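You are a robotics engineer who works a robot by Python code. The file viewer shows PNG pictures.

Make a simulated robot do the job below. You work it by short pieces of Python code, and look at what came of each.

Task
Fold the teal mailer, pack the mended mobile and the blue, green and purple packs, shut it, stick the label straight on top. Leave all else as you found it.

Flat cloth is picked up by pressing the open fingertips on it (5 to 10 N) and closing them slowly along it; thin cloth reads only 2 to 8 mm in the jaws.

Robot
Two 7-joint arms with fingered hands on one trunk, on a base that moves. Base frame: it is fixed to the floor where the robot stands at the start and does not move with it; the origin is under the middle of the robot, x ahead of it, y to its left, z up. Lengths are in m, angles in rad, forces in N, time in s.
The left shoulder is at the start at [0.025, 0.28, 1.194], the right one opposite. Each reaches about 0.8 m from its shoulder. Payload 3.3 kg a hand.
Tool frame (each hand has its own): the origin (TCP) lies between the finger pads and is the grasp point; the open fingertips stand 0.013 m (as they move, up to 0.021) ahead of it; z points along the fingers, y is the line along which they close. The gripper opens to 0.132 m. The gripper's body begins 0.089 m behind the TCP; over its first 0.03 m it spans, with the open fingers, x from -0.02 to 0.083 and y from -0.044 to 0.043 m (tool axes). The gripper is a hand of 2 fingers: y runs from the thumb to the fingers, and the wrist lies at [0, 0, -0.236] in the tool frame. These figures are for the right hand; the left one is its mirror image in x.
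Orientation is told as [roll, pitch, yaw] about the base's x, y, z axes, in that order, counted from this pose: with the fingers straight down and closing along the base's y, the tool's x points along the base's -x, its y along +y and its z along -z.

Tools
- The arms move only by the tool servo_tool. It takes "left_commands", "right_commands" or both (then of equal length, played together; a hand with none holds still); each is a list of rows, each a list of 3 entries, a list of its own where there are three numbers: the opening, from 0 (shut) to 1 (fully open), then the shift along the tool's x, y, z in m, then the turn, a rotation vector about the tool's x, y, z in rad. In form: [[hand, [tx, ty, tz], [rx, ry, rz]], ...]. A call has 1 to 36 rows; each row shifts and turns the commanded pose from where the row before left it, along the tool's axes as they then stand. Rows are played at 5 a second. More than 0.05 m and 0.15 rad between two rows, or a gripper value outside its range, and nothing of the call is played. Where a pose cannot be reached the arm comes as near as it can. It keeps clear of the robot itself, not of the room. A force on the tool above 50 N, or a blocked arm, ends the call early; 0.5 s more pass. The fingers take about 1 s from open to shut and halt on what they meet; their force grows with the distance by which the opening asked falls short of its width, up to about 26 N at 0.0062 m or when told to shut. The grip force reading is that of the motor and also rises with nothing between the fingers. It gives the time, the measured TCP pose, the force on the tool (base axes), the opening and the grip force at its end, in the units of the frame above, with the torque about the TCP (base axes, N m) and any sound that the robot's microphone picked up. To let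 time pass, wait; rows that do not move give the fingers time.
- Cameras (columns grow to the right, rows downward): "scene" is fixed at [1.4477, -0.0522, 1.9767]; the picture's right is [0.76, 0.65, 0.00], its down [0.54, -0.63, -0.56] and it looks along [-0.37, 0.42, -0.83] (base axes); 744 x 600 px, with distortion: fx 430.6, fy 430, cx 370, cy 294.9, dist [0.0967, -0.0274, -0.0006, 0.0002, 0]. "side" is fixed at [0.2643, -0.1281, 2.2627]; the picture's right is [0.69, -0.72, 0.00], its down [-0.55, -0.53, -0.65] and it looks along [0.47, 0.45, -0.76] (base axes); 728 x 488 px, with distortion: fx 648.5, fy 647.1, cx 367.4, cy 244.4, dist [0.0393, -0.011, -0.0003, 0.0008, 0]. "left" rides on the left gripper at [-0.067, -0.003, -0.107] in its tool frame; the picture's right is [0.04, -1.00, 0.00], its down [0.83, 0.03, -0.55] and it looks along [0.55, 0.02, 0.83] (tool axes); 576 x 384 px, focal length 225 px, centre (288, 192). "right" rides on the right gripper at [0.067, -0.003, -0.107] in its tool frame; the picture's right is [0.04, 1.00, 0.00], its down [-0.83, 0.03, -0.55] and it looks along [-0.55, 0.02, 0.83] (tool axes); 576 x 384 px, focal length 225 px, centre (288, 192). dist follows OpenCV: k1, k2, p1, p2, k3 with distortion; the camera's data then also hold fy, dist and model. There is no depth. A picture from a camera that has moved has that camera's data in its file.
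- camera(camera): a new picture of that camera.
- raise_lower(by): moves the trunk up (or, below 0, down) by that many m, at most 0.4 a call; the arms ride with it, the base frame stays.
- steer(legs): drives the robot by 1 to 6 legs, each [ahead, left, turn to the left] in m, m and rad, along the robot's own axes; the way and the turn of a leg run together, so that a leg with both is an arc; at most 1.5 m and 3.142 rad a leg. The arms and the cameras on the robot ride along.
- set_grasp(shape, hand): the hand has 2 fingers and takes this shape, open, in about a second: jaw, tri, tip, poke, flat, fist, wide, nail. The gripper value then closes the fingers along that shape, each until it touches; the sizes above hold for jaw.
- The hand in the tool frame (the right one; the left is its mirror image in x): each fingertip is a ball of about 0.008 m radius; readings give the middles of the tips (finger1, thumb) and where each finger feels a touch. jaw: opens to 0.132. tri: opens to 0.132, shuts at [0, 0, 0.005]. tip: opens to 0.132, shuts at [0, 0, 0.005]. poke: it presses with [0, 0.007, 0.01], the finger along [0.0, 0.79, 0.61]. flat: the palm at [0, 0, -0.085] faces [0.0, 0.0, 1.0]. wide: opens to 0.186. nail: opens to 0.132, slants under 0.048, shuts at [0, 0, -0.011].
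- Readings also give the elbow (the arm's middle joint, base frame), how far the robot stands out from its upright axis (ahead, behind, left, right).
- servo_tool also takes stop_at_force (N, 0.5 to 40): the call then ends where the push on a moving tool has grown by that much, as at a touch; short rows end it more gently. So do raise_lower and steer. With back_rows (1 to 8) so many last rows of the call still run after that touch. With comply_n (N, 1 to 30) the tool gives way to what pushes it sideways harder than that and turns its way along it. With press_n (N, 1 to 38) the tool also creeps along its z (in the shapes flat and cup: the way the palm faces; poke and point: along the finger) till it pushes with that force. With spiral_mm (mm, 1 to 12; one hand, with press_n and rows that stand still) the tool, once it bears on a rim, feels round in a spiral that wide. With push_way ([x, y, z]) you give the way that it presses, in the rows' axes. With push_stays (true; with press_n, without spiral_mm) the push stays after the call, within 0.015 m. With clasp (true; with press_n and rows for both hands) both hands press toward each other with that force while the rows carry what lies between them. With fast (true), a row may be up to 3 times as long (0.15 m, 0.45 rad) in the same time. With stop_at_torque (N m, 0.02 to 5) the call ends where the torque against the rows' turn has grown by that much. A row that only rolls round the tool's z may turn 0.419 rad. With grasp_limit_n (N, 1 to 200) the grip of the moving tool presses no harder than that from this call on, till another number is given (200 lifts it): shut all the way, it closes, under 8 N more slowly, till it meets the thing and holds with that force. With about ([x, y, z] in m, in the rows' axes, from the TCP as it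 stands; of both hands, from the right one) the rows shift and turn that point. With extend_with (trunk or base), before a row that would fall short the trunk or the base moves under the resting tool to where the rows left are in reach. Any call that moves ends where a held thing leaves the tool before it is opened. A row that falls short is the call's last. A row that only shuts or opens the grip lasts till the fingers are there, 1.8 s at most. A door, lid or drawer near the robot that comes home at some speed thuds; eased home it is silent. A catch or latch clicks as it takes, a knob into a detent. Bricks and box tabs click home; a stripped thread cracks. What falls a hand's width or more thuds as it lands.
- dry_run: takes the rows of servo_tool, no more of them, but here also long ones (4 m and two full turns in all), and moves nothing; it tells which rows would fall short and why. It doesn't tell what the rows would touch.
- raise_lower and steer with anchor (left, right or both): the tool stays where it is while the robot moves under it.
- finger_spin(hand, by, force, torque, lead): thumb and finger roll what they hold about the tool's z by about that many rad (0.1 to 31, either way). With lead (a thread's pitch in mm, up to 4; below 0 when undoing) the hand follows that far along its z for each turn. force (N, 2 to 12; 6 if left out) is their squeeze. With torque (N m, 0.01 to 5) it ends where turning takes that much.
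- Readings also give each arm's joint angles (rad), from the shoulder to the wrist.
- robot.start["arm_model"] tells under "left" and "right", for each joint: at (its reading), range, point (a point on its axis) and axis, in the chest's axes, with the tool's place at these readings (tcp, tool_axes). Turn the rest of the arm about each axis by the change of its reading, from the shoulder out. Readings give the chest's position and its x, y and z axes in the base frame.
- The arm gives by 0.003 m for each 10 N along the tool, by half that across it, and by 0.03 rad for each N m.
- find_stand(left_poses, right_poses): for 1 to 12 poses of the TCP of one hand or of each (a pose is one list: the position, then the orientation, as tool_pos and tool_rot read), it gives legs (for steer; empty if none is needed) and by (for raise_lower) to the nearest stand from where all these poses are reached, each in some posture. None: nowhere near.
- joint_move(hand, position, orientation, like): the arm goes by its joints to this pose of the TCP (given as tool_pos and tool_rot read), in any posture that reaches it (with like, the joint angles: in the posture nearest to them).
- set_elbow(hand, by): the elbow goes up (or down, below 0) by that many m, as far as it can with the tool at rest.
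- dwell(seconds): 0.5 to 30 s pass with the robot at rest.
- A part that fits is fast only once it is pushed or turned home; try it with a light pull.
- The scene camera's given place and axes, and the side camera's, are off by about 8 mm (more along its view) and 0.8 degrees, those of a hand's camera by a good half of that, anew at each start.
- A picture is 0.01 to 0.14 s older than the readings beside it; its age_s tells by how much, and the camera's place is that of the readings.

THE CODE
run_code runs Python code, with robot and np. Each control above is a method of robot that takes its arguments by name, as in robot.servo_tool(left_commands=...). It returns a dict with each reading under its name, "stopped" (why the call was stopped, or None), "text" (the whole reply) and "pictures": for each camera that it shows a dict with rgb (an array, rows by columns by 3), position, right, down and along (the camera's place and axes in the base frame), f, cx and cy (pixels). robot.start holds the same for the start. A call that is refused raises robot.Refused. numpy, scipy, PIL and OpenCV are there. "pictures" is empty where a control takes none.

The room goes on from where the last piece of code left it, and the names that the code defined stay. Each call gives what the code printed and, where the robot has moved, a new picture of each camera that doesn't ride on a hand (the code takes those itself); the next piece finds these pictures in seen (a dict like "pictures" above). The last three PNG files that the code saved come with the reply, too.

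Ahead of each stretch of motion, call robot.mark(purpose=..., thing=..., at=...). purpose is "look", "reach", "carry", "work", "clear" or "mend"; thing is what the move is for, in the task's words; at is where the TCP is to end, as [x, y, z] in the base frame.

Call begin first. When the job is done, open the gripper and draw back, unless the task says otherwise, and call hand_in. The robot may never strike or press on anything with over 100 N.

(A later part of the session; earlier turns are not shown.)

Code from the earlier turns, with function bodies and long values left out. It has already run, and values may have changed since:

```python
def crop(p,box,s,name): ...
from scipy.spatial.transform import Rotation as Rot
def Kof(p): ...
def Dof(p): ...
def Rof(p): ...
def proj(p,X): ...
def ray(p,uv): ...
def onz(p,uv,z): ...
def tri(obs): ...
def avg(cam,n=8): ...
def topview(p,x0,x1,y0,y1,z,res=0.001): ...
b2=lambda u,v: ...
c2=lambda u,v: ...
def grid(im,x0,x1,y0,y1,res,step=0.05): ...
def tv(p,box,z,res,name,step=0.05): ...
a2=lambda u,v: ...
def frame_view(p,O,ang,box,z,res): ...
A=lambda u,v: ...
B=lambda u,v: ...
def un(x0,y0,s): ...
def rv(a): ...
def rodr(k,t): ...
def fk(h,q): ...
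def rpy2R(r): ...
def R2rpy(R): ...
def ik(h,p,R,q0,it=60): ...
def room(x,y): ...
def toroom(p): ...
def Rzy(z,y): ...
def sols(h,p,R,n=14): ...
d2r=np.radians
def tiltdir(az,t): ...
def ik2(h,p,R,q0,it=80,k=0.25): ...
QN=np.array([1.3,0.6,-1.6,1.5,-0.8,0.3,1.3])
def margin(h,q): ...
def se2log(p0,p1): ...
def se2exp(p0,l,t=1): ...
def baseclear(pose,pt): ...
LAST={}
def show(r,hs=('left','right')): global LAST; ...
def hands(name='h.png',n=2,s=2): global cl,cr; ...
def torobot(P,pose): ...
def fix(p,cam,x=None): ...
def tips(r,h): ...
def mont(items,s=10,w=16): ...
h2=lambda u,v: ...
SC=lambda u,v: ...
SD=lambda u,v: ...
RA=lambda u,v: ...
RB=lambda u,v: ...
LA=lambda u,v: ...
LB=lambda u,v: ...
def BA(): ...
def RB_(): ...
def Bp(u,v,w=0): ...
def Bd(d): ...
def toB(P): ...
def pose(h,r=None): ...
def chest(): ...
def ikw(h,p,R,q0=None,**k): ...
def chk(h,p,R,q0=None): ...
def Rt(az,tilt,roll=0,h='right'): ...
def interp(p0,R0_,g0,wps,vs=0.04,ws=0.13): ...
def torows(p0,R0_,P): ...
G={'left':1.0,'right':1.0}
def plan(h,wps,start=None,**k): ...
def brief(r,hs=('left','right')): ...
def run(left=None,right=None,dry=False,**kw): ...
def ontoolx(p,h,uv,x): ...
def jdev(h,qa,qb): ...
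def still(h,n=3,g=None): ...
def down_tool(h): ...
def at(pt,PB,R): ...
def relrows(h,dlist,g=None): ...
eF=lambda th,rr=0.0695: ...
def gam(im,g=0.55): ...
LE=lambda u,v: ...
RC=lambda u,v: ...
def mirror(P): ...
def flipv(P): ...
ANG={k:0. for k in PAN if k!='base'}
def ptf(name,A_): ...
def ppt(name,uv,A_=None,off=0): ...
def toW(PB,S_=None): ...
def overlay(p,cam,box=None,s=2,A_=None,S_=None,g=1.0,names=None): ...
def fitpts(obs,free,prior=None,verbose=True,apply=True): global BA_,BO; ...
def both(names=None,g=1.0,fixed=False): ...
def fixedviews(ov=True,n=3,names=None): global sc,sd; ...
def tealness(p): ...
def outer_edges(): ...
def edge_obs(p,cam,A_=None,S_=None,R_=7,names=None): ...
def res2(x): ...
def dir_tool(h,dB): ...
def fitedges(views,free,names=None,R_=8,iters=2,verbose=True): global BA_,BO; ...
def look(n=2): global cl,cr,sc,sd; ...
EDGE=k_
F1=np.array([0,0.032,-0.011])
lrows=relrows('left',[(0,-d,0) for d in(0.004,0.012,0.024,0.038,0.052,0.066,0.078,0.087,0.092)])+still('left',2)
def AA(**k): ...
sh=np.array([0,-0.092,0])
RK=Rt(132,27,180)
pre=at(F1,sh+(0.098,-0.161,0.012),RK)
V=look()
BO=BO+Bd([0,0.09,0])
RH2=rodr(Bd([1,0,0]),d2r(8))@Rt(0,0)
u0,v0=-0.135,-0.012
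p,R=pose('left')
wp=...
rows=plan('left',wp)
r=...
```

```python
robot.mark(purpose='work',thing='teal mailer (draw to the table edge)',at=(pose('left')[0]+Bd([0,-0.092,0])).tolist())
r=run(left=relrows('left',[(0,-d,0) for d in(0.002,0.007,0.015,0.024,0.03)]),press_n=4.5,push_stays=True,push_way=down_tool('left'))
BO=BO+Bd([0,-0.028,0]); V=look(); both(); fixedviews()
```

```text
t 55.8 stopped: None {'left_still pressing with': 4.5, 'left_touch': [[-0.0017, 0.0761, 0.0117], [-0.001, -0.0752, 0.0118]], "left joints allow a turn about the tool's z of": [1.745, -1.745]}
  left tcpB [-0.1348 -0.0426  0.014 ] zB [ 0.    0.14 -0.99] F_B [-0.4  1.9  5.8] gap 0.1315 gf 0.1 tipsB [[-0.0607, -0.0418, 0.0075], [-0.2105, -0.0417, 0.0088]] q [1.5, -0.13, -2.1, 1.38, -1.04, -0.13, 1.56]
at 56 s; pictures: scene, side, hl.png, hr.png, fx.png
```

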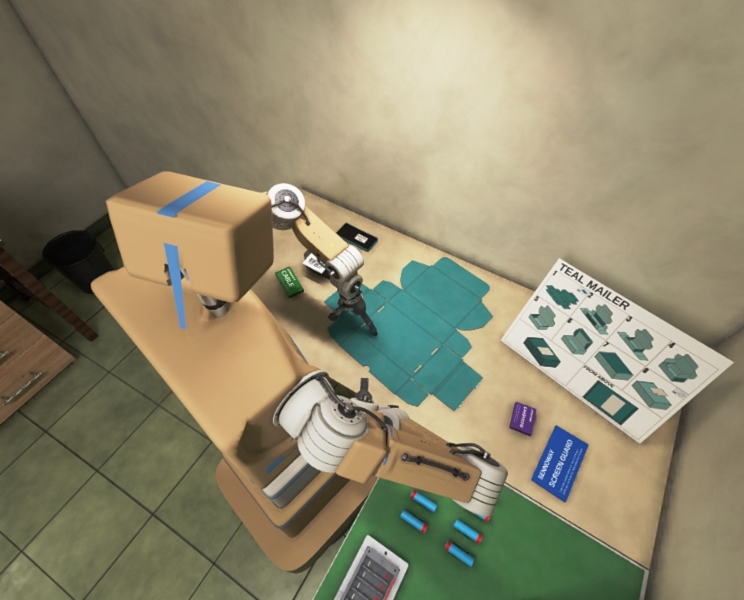

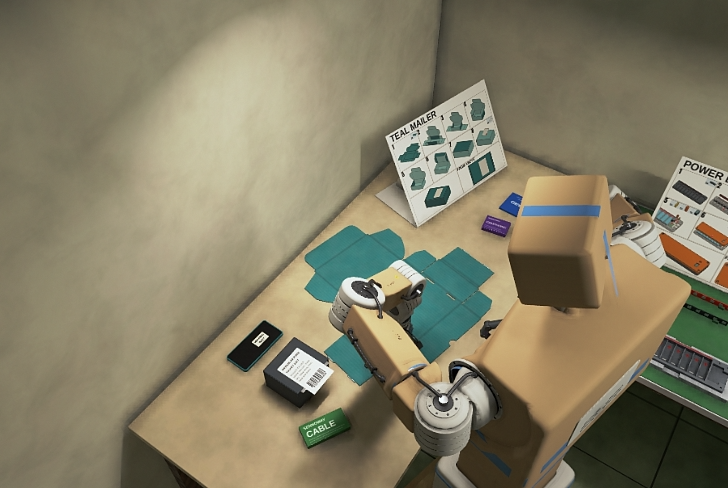

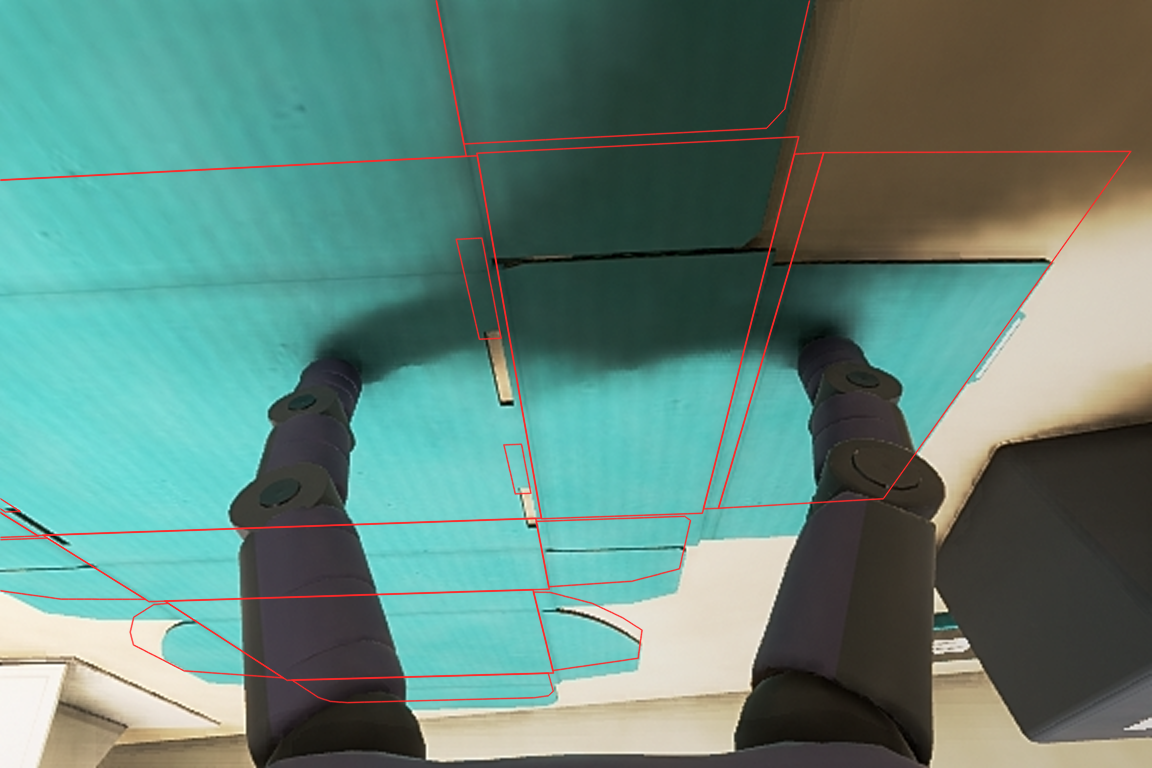

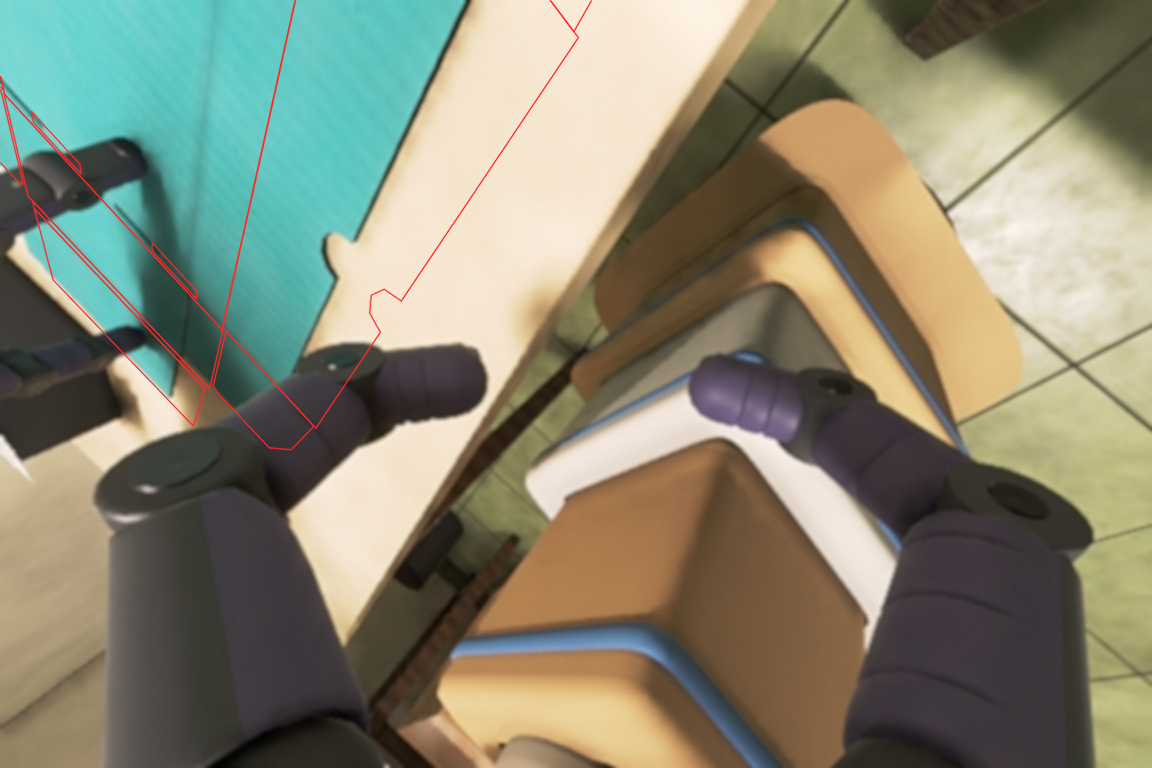

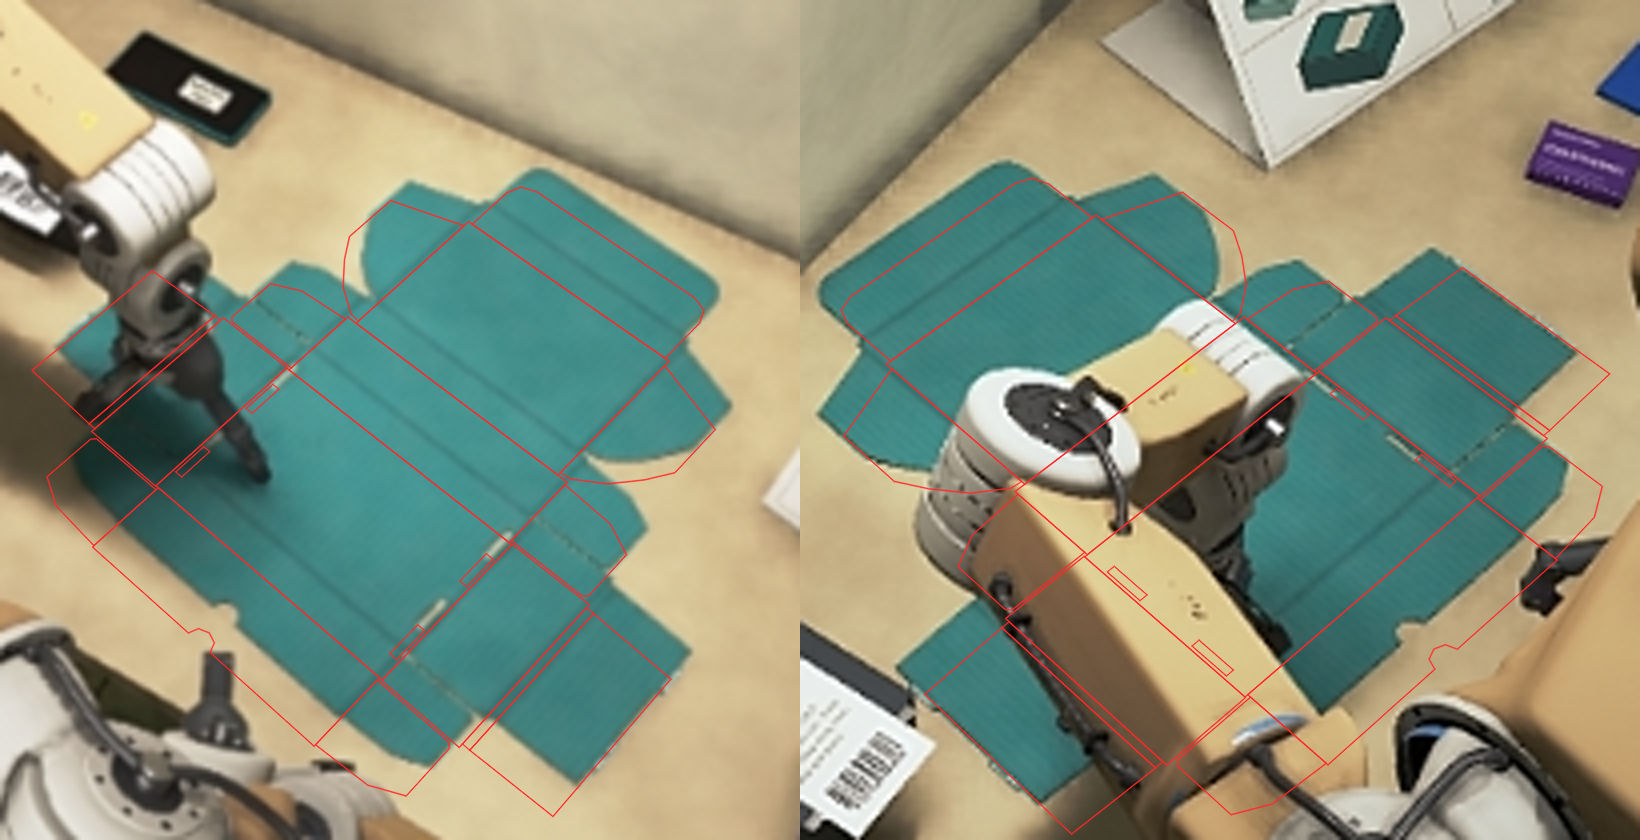

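```python
BO=BO+Bd([0,0.027,0]); fitedges(V,['x','y','yaw'],iters=3)
TH_O=np.array([0,-0.075,0.005])
RDL=rodr(Bd([1,0,0]),d2r(14))@Rt(0,7); RDR=Rt(160,9,180)
print(chk('left',at(TH_O,(-0.215,0.084,0.007),RDL),RDL,LAST['left_joint angles']))
print(chk('right',at(F1,(0.222,0.084,0.007),RDR),RDR,QN+[0,0,0,0,0,0,-2.5]))
p,R=pose('left')
wl=[(p+[0,0,0.015],R,1.0),(at(TH_O,(-0.215,0.06,0.028),RDL),RDL,1.0,5),(at(TH_O,(-0.215,0.084,0.017),RDL),RDL,1.0,2)]
p,R=pose('right')
wr=[(p+Bd([0.03,0.04,0.012]),R,0.36),(at(F1,(0.215,0.04,0.035),RDR),RDR,0.36),(at(F1,(0.222,0.084,0.017),RDR),RDR,0.36,2)]
ext=lambda w,d:w+[(w[-1][0]+Bd([0,0,-0.01]),w[-1][1],w[-1][2]),(w[-1][0]+Bd([0,d,-0.01]),w[-1][1],w[-1][2])]
r=run(left=plan('left',ext(wl,-0.1)),right=plan('right',ext(wr,-0.1)),dry=True)
```

```text
n [226, 204, 120, 29] rms 0.64 [1.0933 0.4885 0.821 ] -2.59 {}
err 0.0 mg 0.35 q [ 1.37 -0.05 -1.88  0.88 -0.97 -0.11  0.97] elbowB [-0.32 -0.11  0.39]
err 0.0 mg 0.21 q [ 1.38  0.12 -2.36  0.45 -0.78  0.67 -2.12] elbowB [ 0.21 -0.13  0.37]
DRY 15 every row is in reach
left fingertips at the last pose, as now bent (base frame): [[1.025, 0.47, 0.842], [0.877, 0.481, 0.826]]
right fingertips at the last pose, as now bent (base frame): [[1.315, 0.462, 0.828], [1.258, 0.486, 0.839]]
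at 56 s; pictures: scene, side
```

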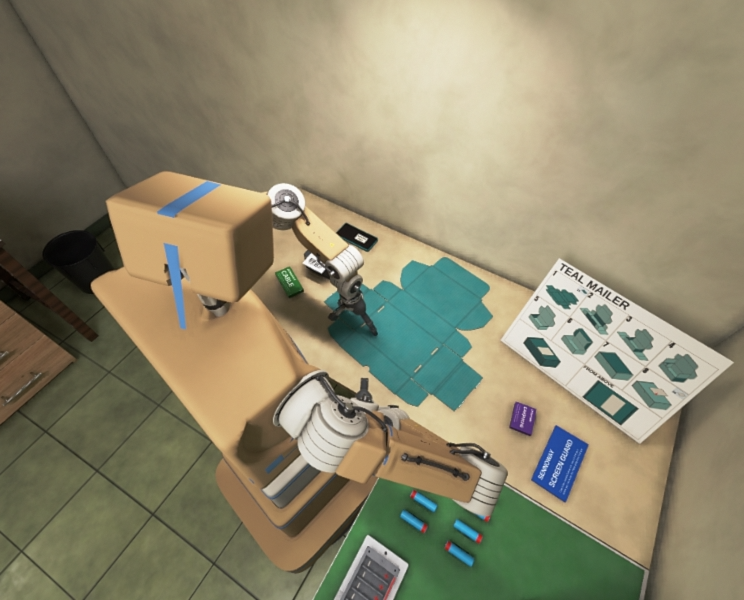

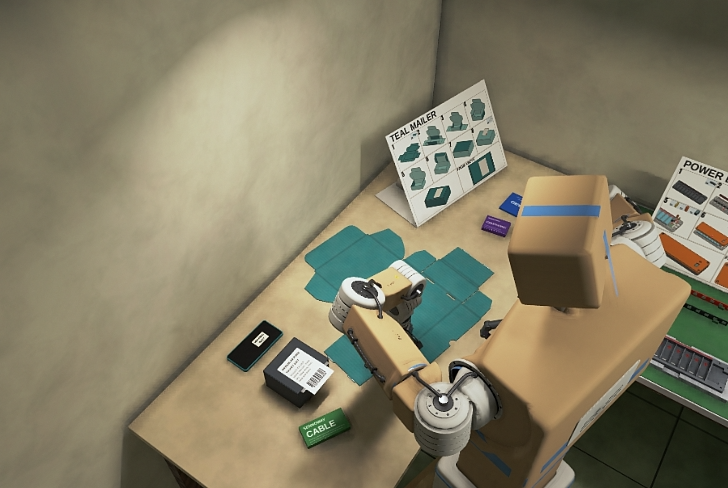

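```python
def resample(h,wps,n):
    """path through the waypoints in exactly n rows, eased"""
    p0,R0_=pose(h); P=[(p0,R0_,G[h])]+interp(p0,R0_,G[h],[w[:3] for w in wps],vs=0.004,ws=0.013)
    d=np.r_[0,np.cumsum([max(np.linalg.norm(b_[0]-a_[0])/0.04,Rot.from_matrix(a_[1].T@b_[1]).magnitude()/0.13,abs(a_[2]-b_[2])/0.25,1e-6) for a_,b_ in zip(P[:-1],P[1:])])]
    if n is None: return d[-1]
    w_=np.ones(n); 
    if n>=5: w_[0]=0.6; w_[-1]=0.45; w_[-2]=0.8
    t=np.cumsum(w_)/w_.sum()*d[-1]; out=[]
    for x_ in t:
        i=min(max(np.searchsorted(d,x_)-1,0),len(P)-2); f=(x_-d[i])/(d[i+1]-d[i]); a_,b_=P[i],P[i+1]
        out.append((a_[0]+(b_[0]-a_[0])*f,a_[1]@rv(Rot.from_matrix(a_[1].T@b_[1]).as_rotvec()*f),a_[2]+(b_[2]-a_[2])*f))
    return torows(p0,R0_,out)
def go(left=None,right=None,n=None,dry=False,check=True,**kw):
    W_={h:w for h,w in(('left',left),('right',right)) if w}
    N=max(int(np.ceil(max(resample(h,w,None) for h,w in W_.items())+1.15)),n or 1)
    rows={h:resample(h,w,N) for h,w in W_.items()}
    if dry or check:
        r=robot.dry_run(**{h+'_commands':v for h,v in rows.items()}); ok='every row' in r['text']
        if dry or not ok: print('DRY',N,r['text'])
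        if dry: return ok
        if not ok: raise RuntimeError('dry run fails; nothing moved')
    return run(**rows,**kw)
robot.mark(purpose='mend',thing='side flaps of the teal mailer',at=wr[-1][0].tolist())
r=go(left=wl,right=wr)
r=run(left=relrows('left',[(0,0,-0.004),(0,0,-0.007)])+still('left',4),right=relrows('right',[(0,0,-0.004),(0,0,-0.007)])+still('right',4),press_n=2.5)
```

```text
t 59.3 stopped: None {"left joints allow a turn about the tool's z of": [4.538, -3.665], "right joints allow a turn about the tool's z of": [5.411, -1.047]}
  left tcpB [-0.1395  0.0791  0.0278] zB [ 0.12  0.24 -0.96] F_B [ 0.3  0.2 -0.4] gap 0.1314 gf 0.1 tipsB [[-0.0647, 0.0776, 0.0313], [-0.212, 0.0819, 0.0143]] q [1.5, -0.08, -2.12, 1.02, -0.86, 0.02, 1.22]
  right tcpB [0.1916 0.0932 0.0112] zB [-0.15  0.06 -0.99] F_B [ 0.4 -0.5 -0.1] gap 0.048 gf 0.1 tipsB [[0.2213, 0.0822, 0.0166], [0.1646, 0.1034, 0.0283]] q [1.43, 0.22, -2.2, 0.62, -0.88, 0.52, -2.19]
t 60.9 stopped: None {'left_mean force': [0.1, -0.13, 1.82], 'left_touch': [None, [-0.005, -0.0823, 0.0112]], 'right_mean force': [0.15, 0.06, 0.47], 'right_touch': [[0.0, 0.0322, -0.0041], None], "left joints allow a turn about the tool's z of": [4.538, -3.665], "right joints allow a turn about the tool's z of": [5.236, -1.047]}
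  left tcpB [-0.14    0.0785  0.0182] zB [ 0.11  0.24 -0.96] F_B [ 0.9 -0.4  2.5] gap 0.1314 gf 0.1 tipsB [[-0.0652, 0.0771, 0.0214], [-0.2142, 0.082, 0.0045]] q [1.48, -0.09, -2.14, 0.98, -0.84, 0.02, 1.2]
  right tcpB [0.19   0.0942 0.0006] zB [-0.15  0.05 -0.99] F_B [ 0.7 -0.3  2.5] gap 0.048 gf 0.0 tipsB [[0.2196, 0.0831, 0.0061], [0.1629, 0.1043, 0.0176]] q [1.39, 0.18, -2.25, 0.53, -0.84, 0.57, -2.18]
at 61 s; pictures: scene, side
```

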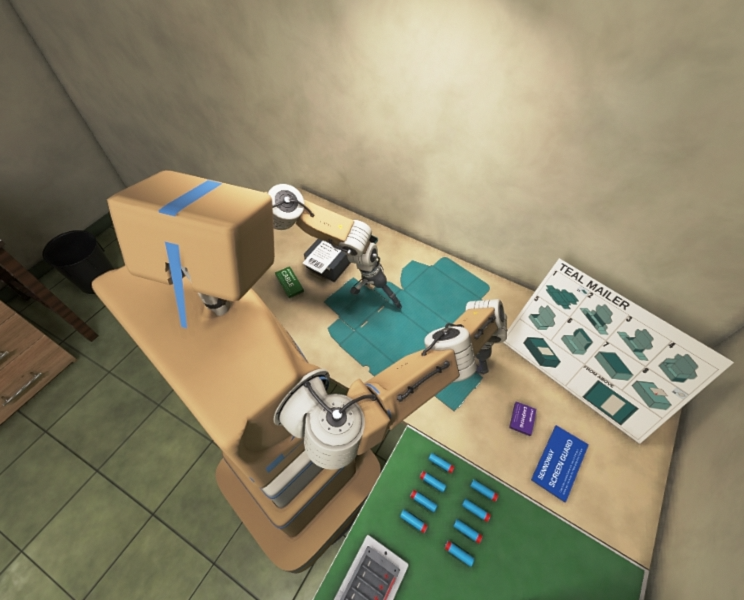

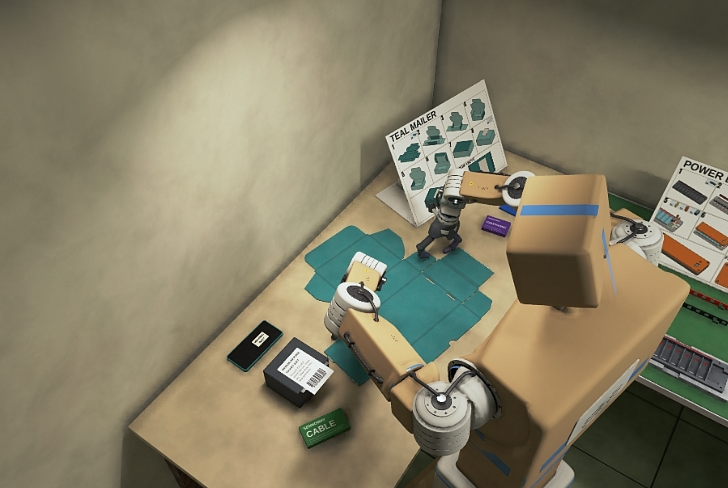

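```python
def edge_v(u):
    vs=np.linspace(-0.4,0.1,501); P=toW(np.c_[np.full(501,u),vs,np.zeros(501)]); return vs[np.argmin(np.abs(P[:,1]-np.polyval(EDGE,P[:,0])))]
D_=-edge_v(0.075)-0.1435+0.032; print(edge_v(0.075),D_)
ds=np.array([0.03,0.09,0.19,0.32,0.46,0.6,0.74,0.86,0.95,1.0])*(D_+0.007)
robot.mark(purpose='work',thing='teal mailer (draw to the table edge)',at=(pose('right')[0]+Bd([0,-ds[-1],0])).tolist())
r=run(left=relrows('left',[(0,-d,0) for d in ds]),right=relrows('right',[(0,-d,0) for d in ds]),press_n=2.5)
BO=BO+Bd([0,-D_,0]); V=look(); both(); fixedviews()
```

```text
-0.203 0.09150000000000003
t 63.4 stopped: None {'left_touch': [None, [-0.0054, -0.083, 0.0102]], 'right_touch': [[-0.001, 0.0311, -0.0025], None], "left joints allow a turn about the tool's z of": [4.712, -2.094], "right joints allow a turn about the tool's z of": [5.411, -1.222]}
  left tcpB [-0.1419 -0.0154  0.0173] zB [ 0.09  0.24 -0.97] F_B [-1.2  3.5 11.1] gap 0.1315 gf 0.0 tipsB [[-0.0671, -0.018, 0.0183], [-0.2173, -0.011, 0.0073]] q [1.48, 0.01, -2.05, 1.49, -0.97, -0.31, 1.47]
  right tcpB [ 0.1892 -0.0058  0.0013] zB [-0.15  0.06 -0.99] F_B [0.1 1.6 3.4] gap 0.0488 gf 0.0 tipsB [[0.2205, -0.0174, 0.0069], [0.1621, 0.0042, 0.0183]] q [1.45, 0.61, -2.02, 1.42, -0.89, 0.02, -2.0]
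at 63 s; pictures: scene, side, hl.png, hr.png, fx.png
```

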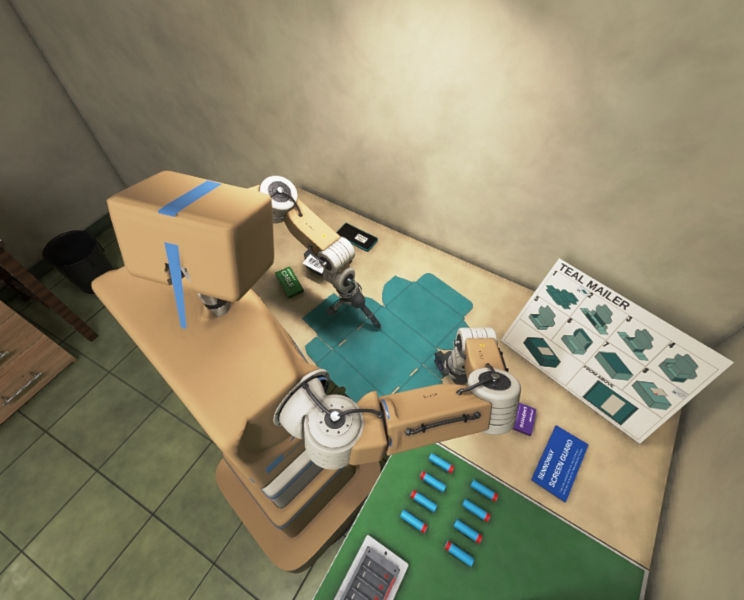

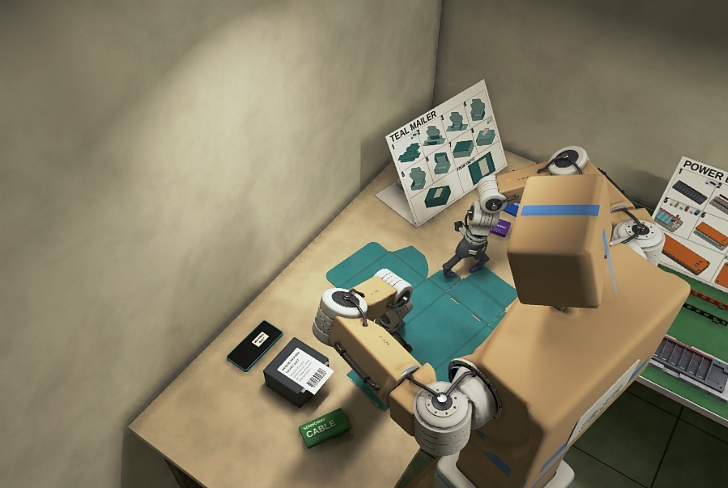

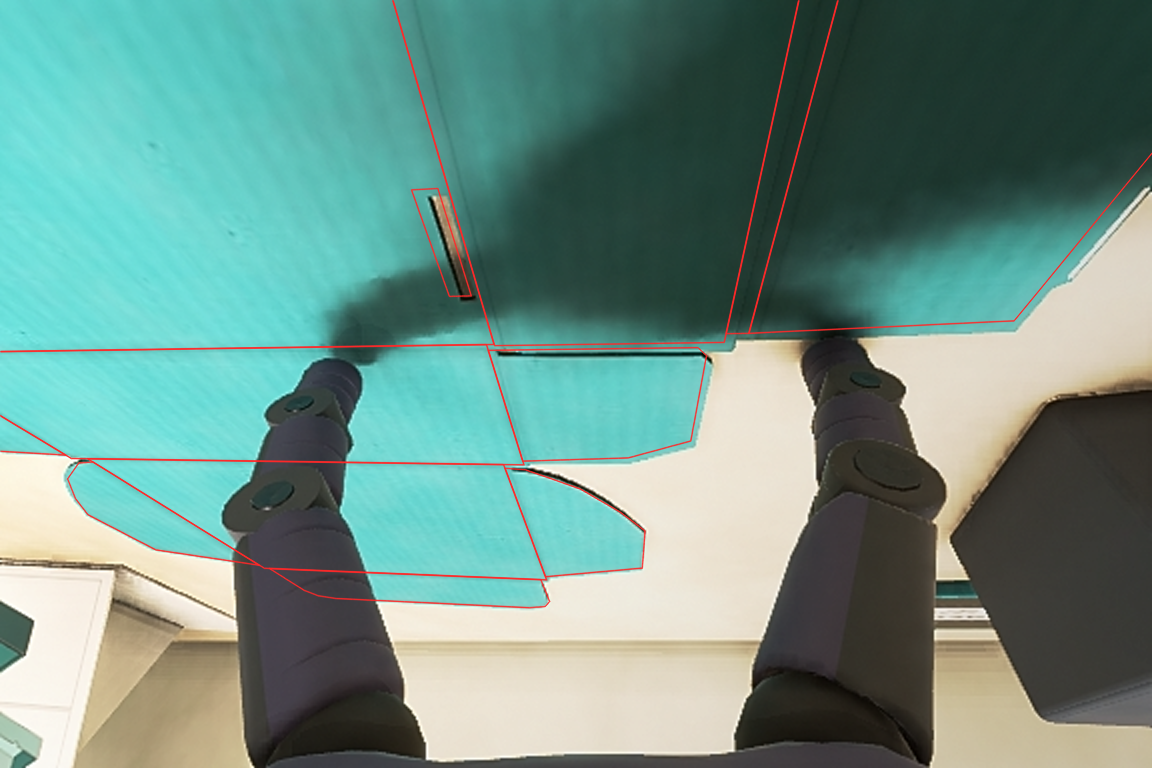

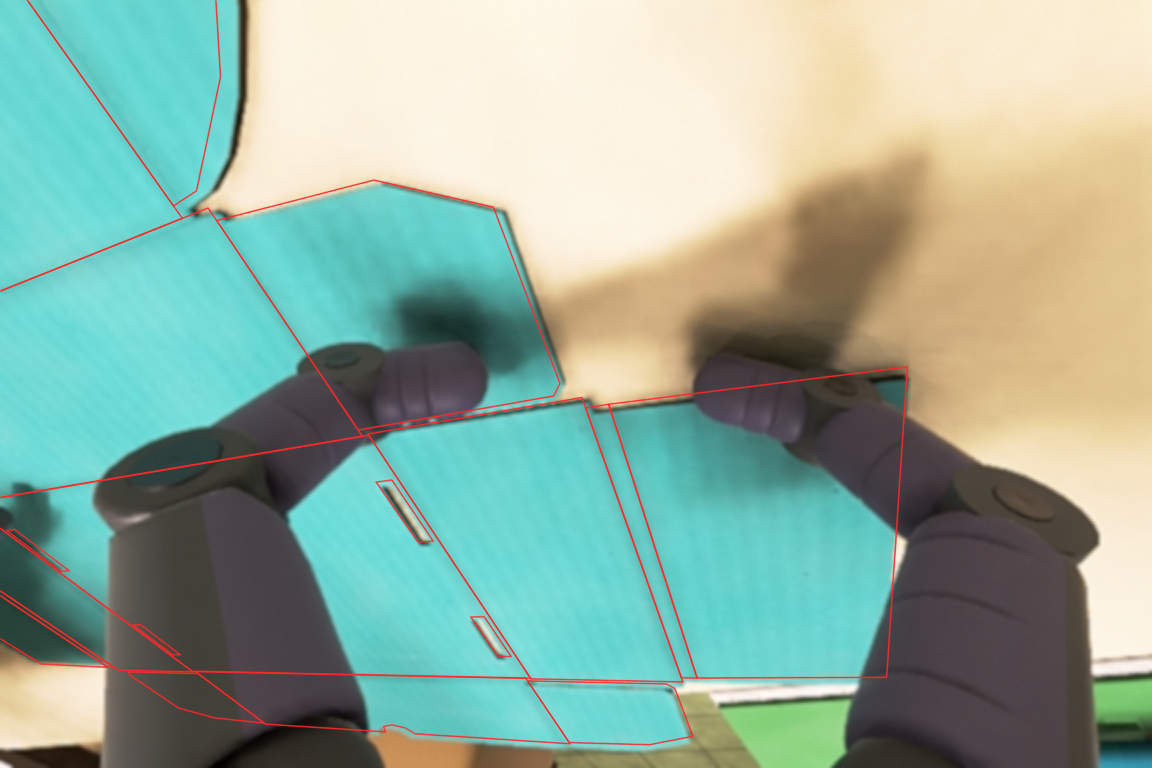

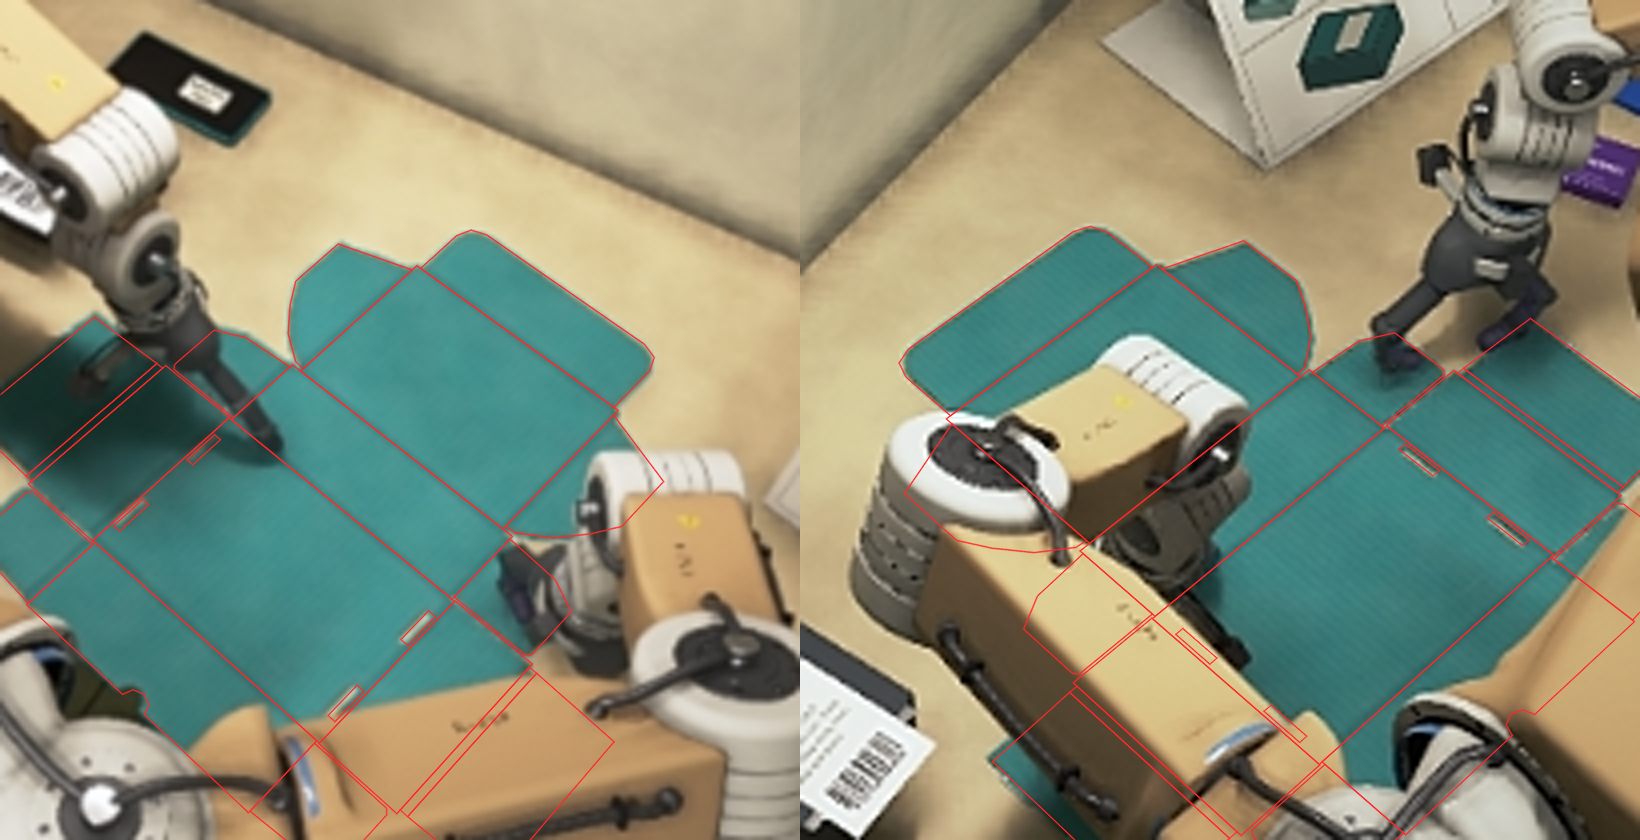

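```python
fitedges(V,['x','y','yaw'],iters=3); print(edge_v(0.075),edge_v(0.1))
RH2=rodr(Bd([1,0,0]),d2r(8))@Rt(0,0); RK=Rt(132,27,180)
p,R=pose('left'); wl=[(p+Bd([0,0.003,0.016]),R,1.0),(Bp(-0.135,0.0,0.034),RH2,1.0),(Bp(-0.135,-0.01,0.021),RH2,1.0)]
p,R=pose('right'); wr=[(p+Bd([0,0.002,0.014]),R,0.36),(at(F1,(0.13,-0.12,0.022),RK),RK,0.36),(at(F1,(0.10,-0.160,0.016),RK),RK,0.36)]
robot.mark(purpose='reach',thing='front wall of the teal mailer',at=wr[-1][0].tolist())
r=go(left=wl,right=wr)
robot.mark(purpose='work',thing='base of the teal mailer (hold down)',at=Bp(-0.135,-0.01,0.013).tolist())
r=run(left=relrows('left',[(0,0,-0.003),(0,0,-0.005)])+still('left',3),press_n=12,push_stays=True,push_way=down_tool('left'))
V=look(); both()
```

```text
n [128, 104, 103, 61] rms 0.99 [1.0879 0.3977 0.821 ] -3.13 {}
-0.11199999999999999 -0.10600000000000004
t 66.5 stopped: None {"left joints allow a turn about the tool's z of": [2.443, -1.396], "right joints allow a turn about the tool's z of": [4.712, -1.222]}
  left tcpB [-0.13   -0.0138  0.0163] zB [ 0.03  0.14 -0.99] F_B [ 0.1 -0.1  0.6] gap 0.131 gf 0.0 tipsB [[-0.0551, -0.0132, 0.0134], [-0.2035, -0.0138, 0.0101]] q [1.45, -0.07, -2.0, 1.65, -1.16, -0.31, 1.74]
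  right tcpB [ 0.0771 -0.132   0.0181] zB [-0.3   0.34 -0.89] F_B [ 1.  -1.1  0. ] gap 0.0489 gf 0.1 tipsB [[0.0992, -0.1572, 0.0131], [0.0626, -0.1153, 0.0432]] q [0.87, 0.89, -1.99, 2.43, -0.17, -1.14, -1.81]
t 67.8 stopped: None {'left_mean force': [3.92, 0.56, 13.48], 'left_still pressing with': 12, 'left_touch': [[-0.001, 0.075, 0.0119], [-0.0036, -0.0799, 0.0109]], 'right_mean force': [0.01, -0.01, -0.29], "left joints allow a turn about the tool's z of": [2.618, -1.396]}
  left tcpB [-0.129  -0.0124  0.0139] zB [ 0.01  0.13 -0.99] F_B [ 3.3  0.5 13.3] gap 0.1319 gf 0.1 tipsB [[-0.0542, -0.0109, 0.009], [-0.2041, -0.0125, 0.0081]] q [1.44, -0.1, -2.0, 1.6, -1.17, -0.29, 1.74]
at 68 s; pictures: scene, side, hl.png, hr.png
```

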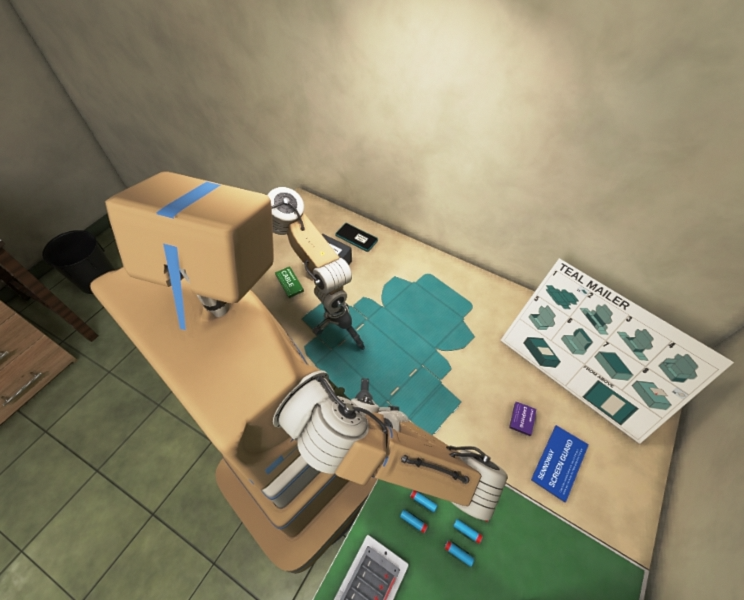

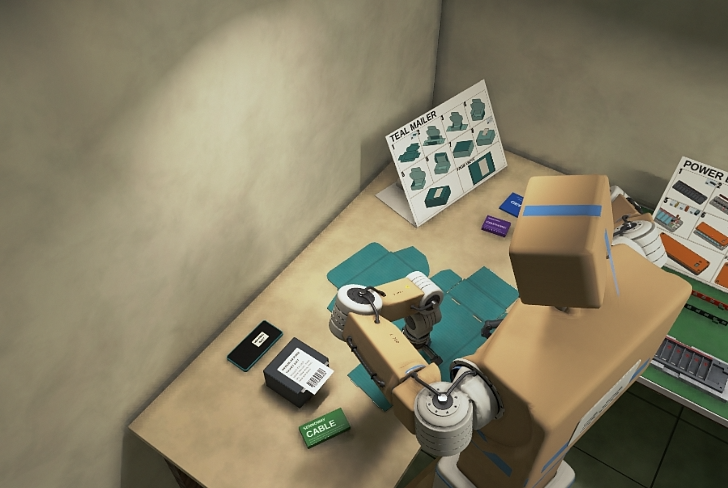

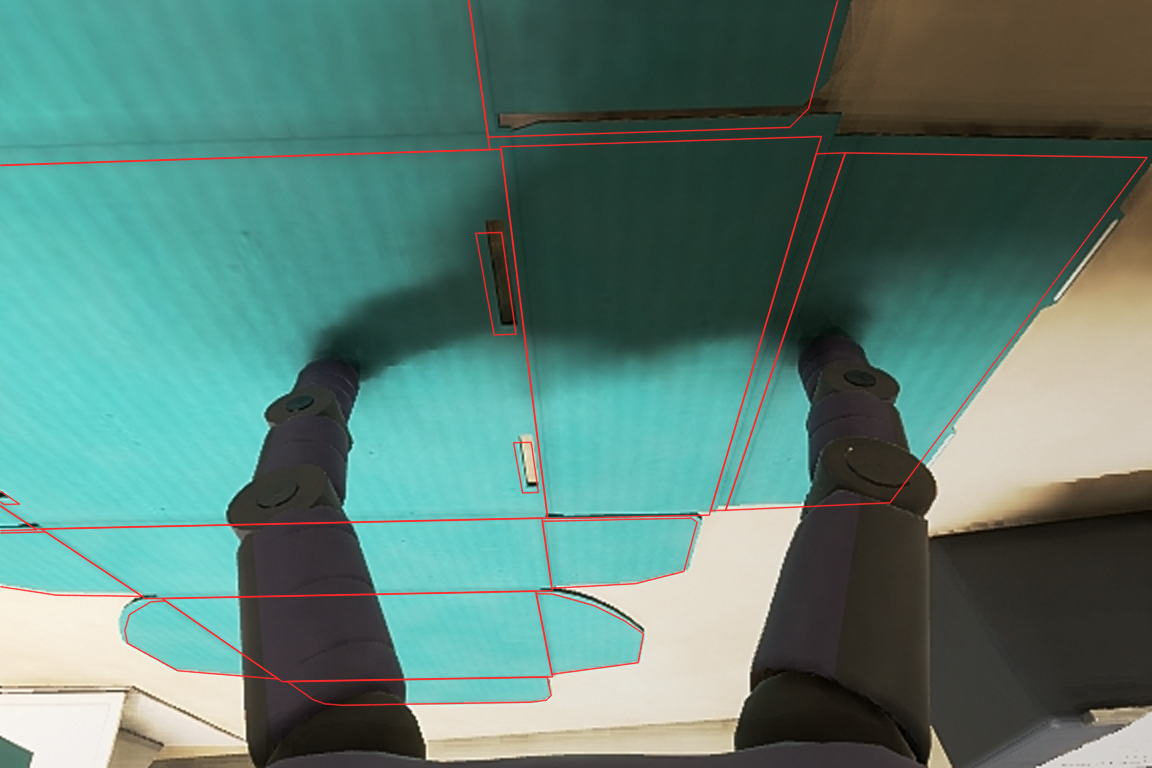

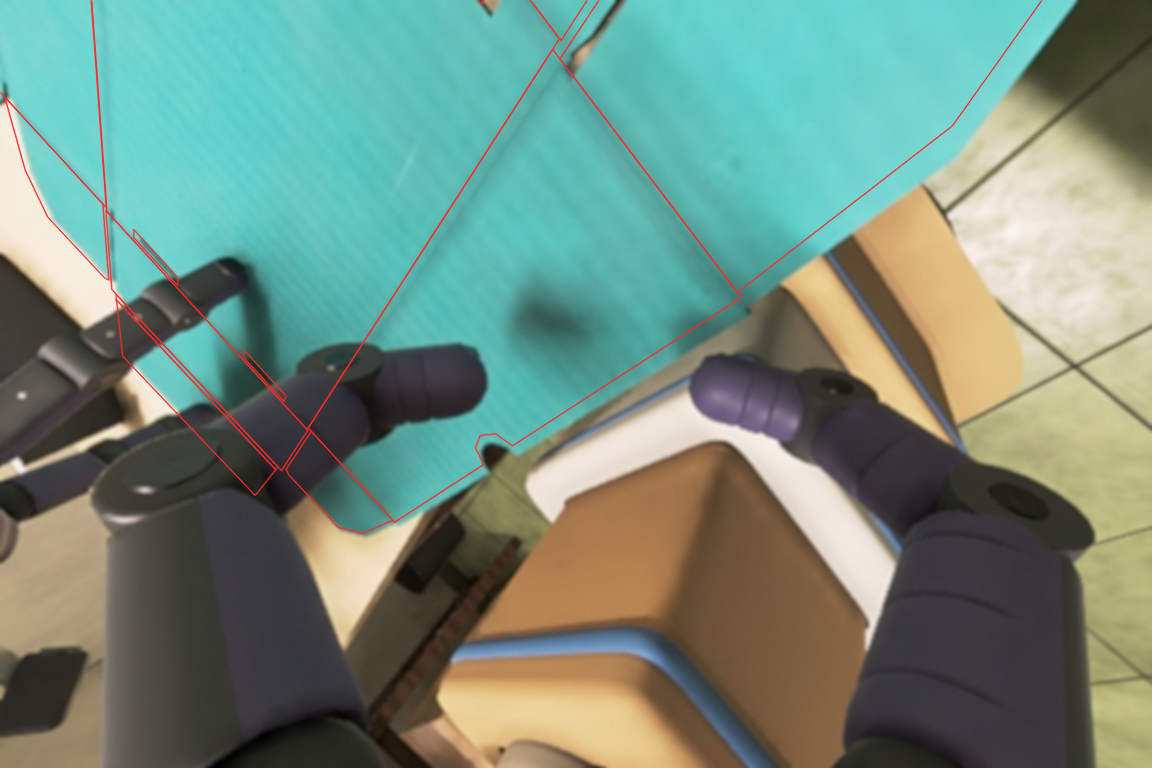

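```python
fitedges(V,['x','y','yaw'],iters=3,R_=12); print(edge_v(0.075),toB(tips(LAST,'right')))
F1=np.array([0,0.0315,-0.0105])
fp=lambda th,v=-0.128: ppt('F',(0.075,v),AA(F=th),-0.0105)[0]
wr=[(at(F1,(0.102,-0.160,0.006),RK),RK,0.36),(at(F1,(0.102,-0.160,-0.0135),RK),RK,0.36),(at(F1,(0.075,-0.128,-0.0135),RK),RK,0.36)]
robot.mark(purpose='work',thing='front wall of the teal mailer',at=at(F1,fp(45),RK).tolist())
rows=plan('right',[w+(n,) for w,n in zip(wr,(1,2,3))]+[(at(F1,fp(t),RK),RK,0.36) for t in(3,10,20,32,45)])+still('right',3)
r=run(right=rows,dry=True)
if 'every row' in r['text']:
    r=run(right=rows); ANG['F']=45; V=look(); both(); fixedviews()
```

```text
n [197, 134, 109, 48] rms 1.33 [1.0863 0.3931 0.821 ] -3.24 {}
-0.10700000000000004 [[ 0.1022 -0.1533  0.0145]
 [ 0.0656 -0.1115  0.0446]]
DRY 14 every row is in reach
right fingertips at the last pose, as now bent (base frame): [[1.154, 0.269, 0.851], [1.119, 0.313, 0.881]]
t 71.2 stopped: None {'left_mean force': [-2.32, 1.57, 14.29], 'left_still pressing with': 12, 'left_touch': [[-0.0044, 0.0803, 0.011], [-0.0038, -0.0799, 0.0119]], 'right_mean force': [0.61, -3.15, -4.58], 'right_touch': [[-0.0007, 0.0292, -0.0153], None], "right joints allow a turn about the tool's z of": [3.84, -2.094]}
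  right tcpB [ 0.0529 -0.097   0.0328] zB [-0.31  0.34 -0.89] F_B [ 1.3 -3.6 -4.2] gap 0.0485 gf 0.0 tipsB [[0.0757, -0.1228, 0.0275], [0.0384, -0.0802, 0.0579]] q [1.04, 0.64, -1.84, 2.39, -0.97, -1.08, -0.96]
at 71 s; pictures: scene, side, hl.png, hr.png, fx.png
```

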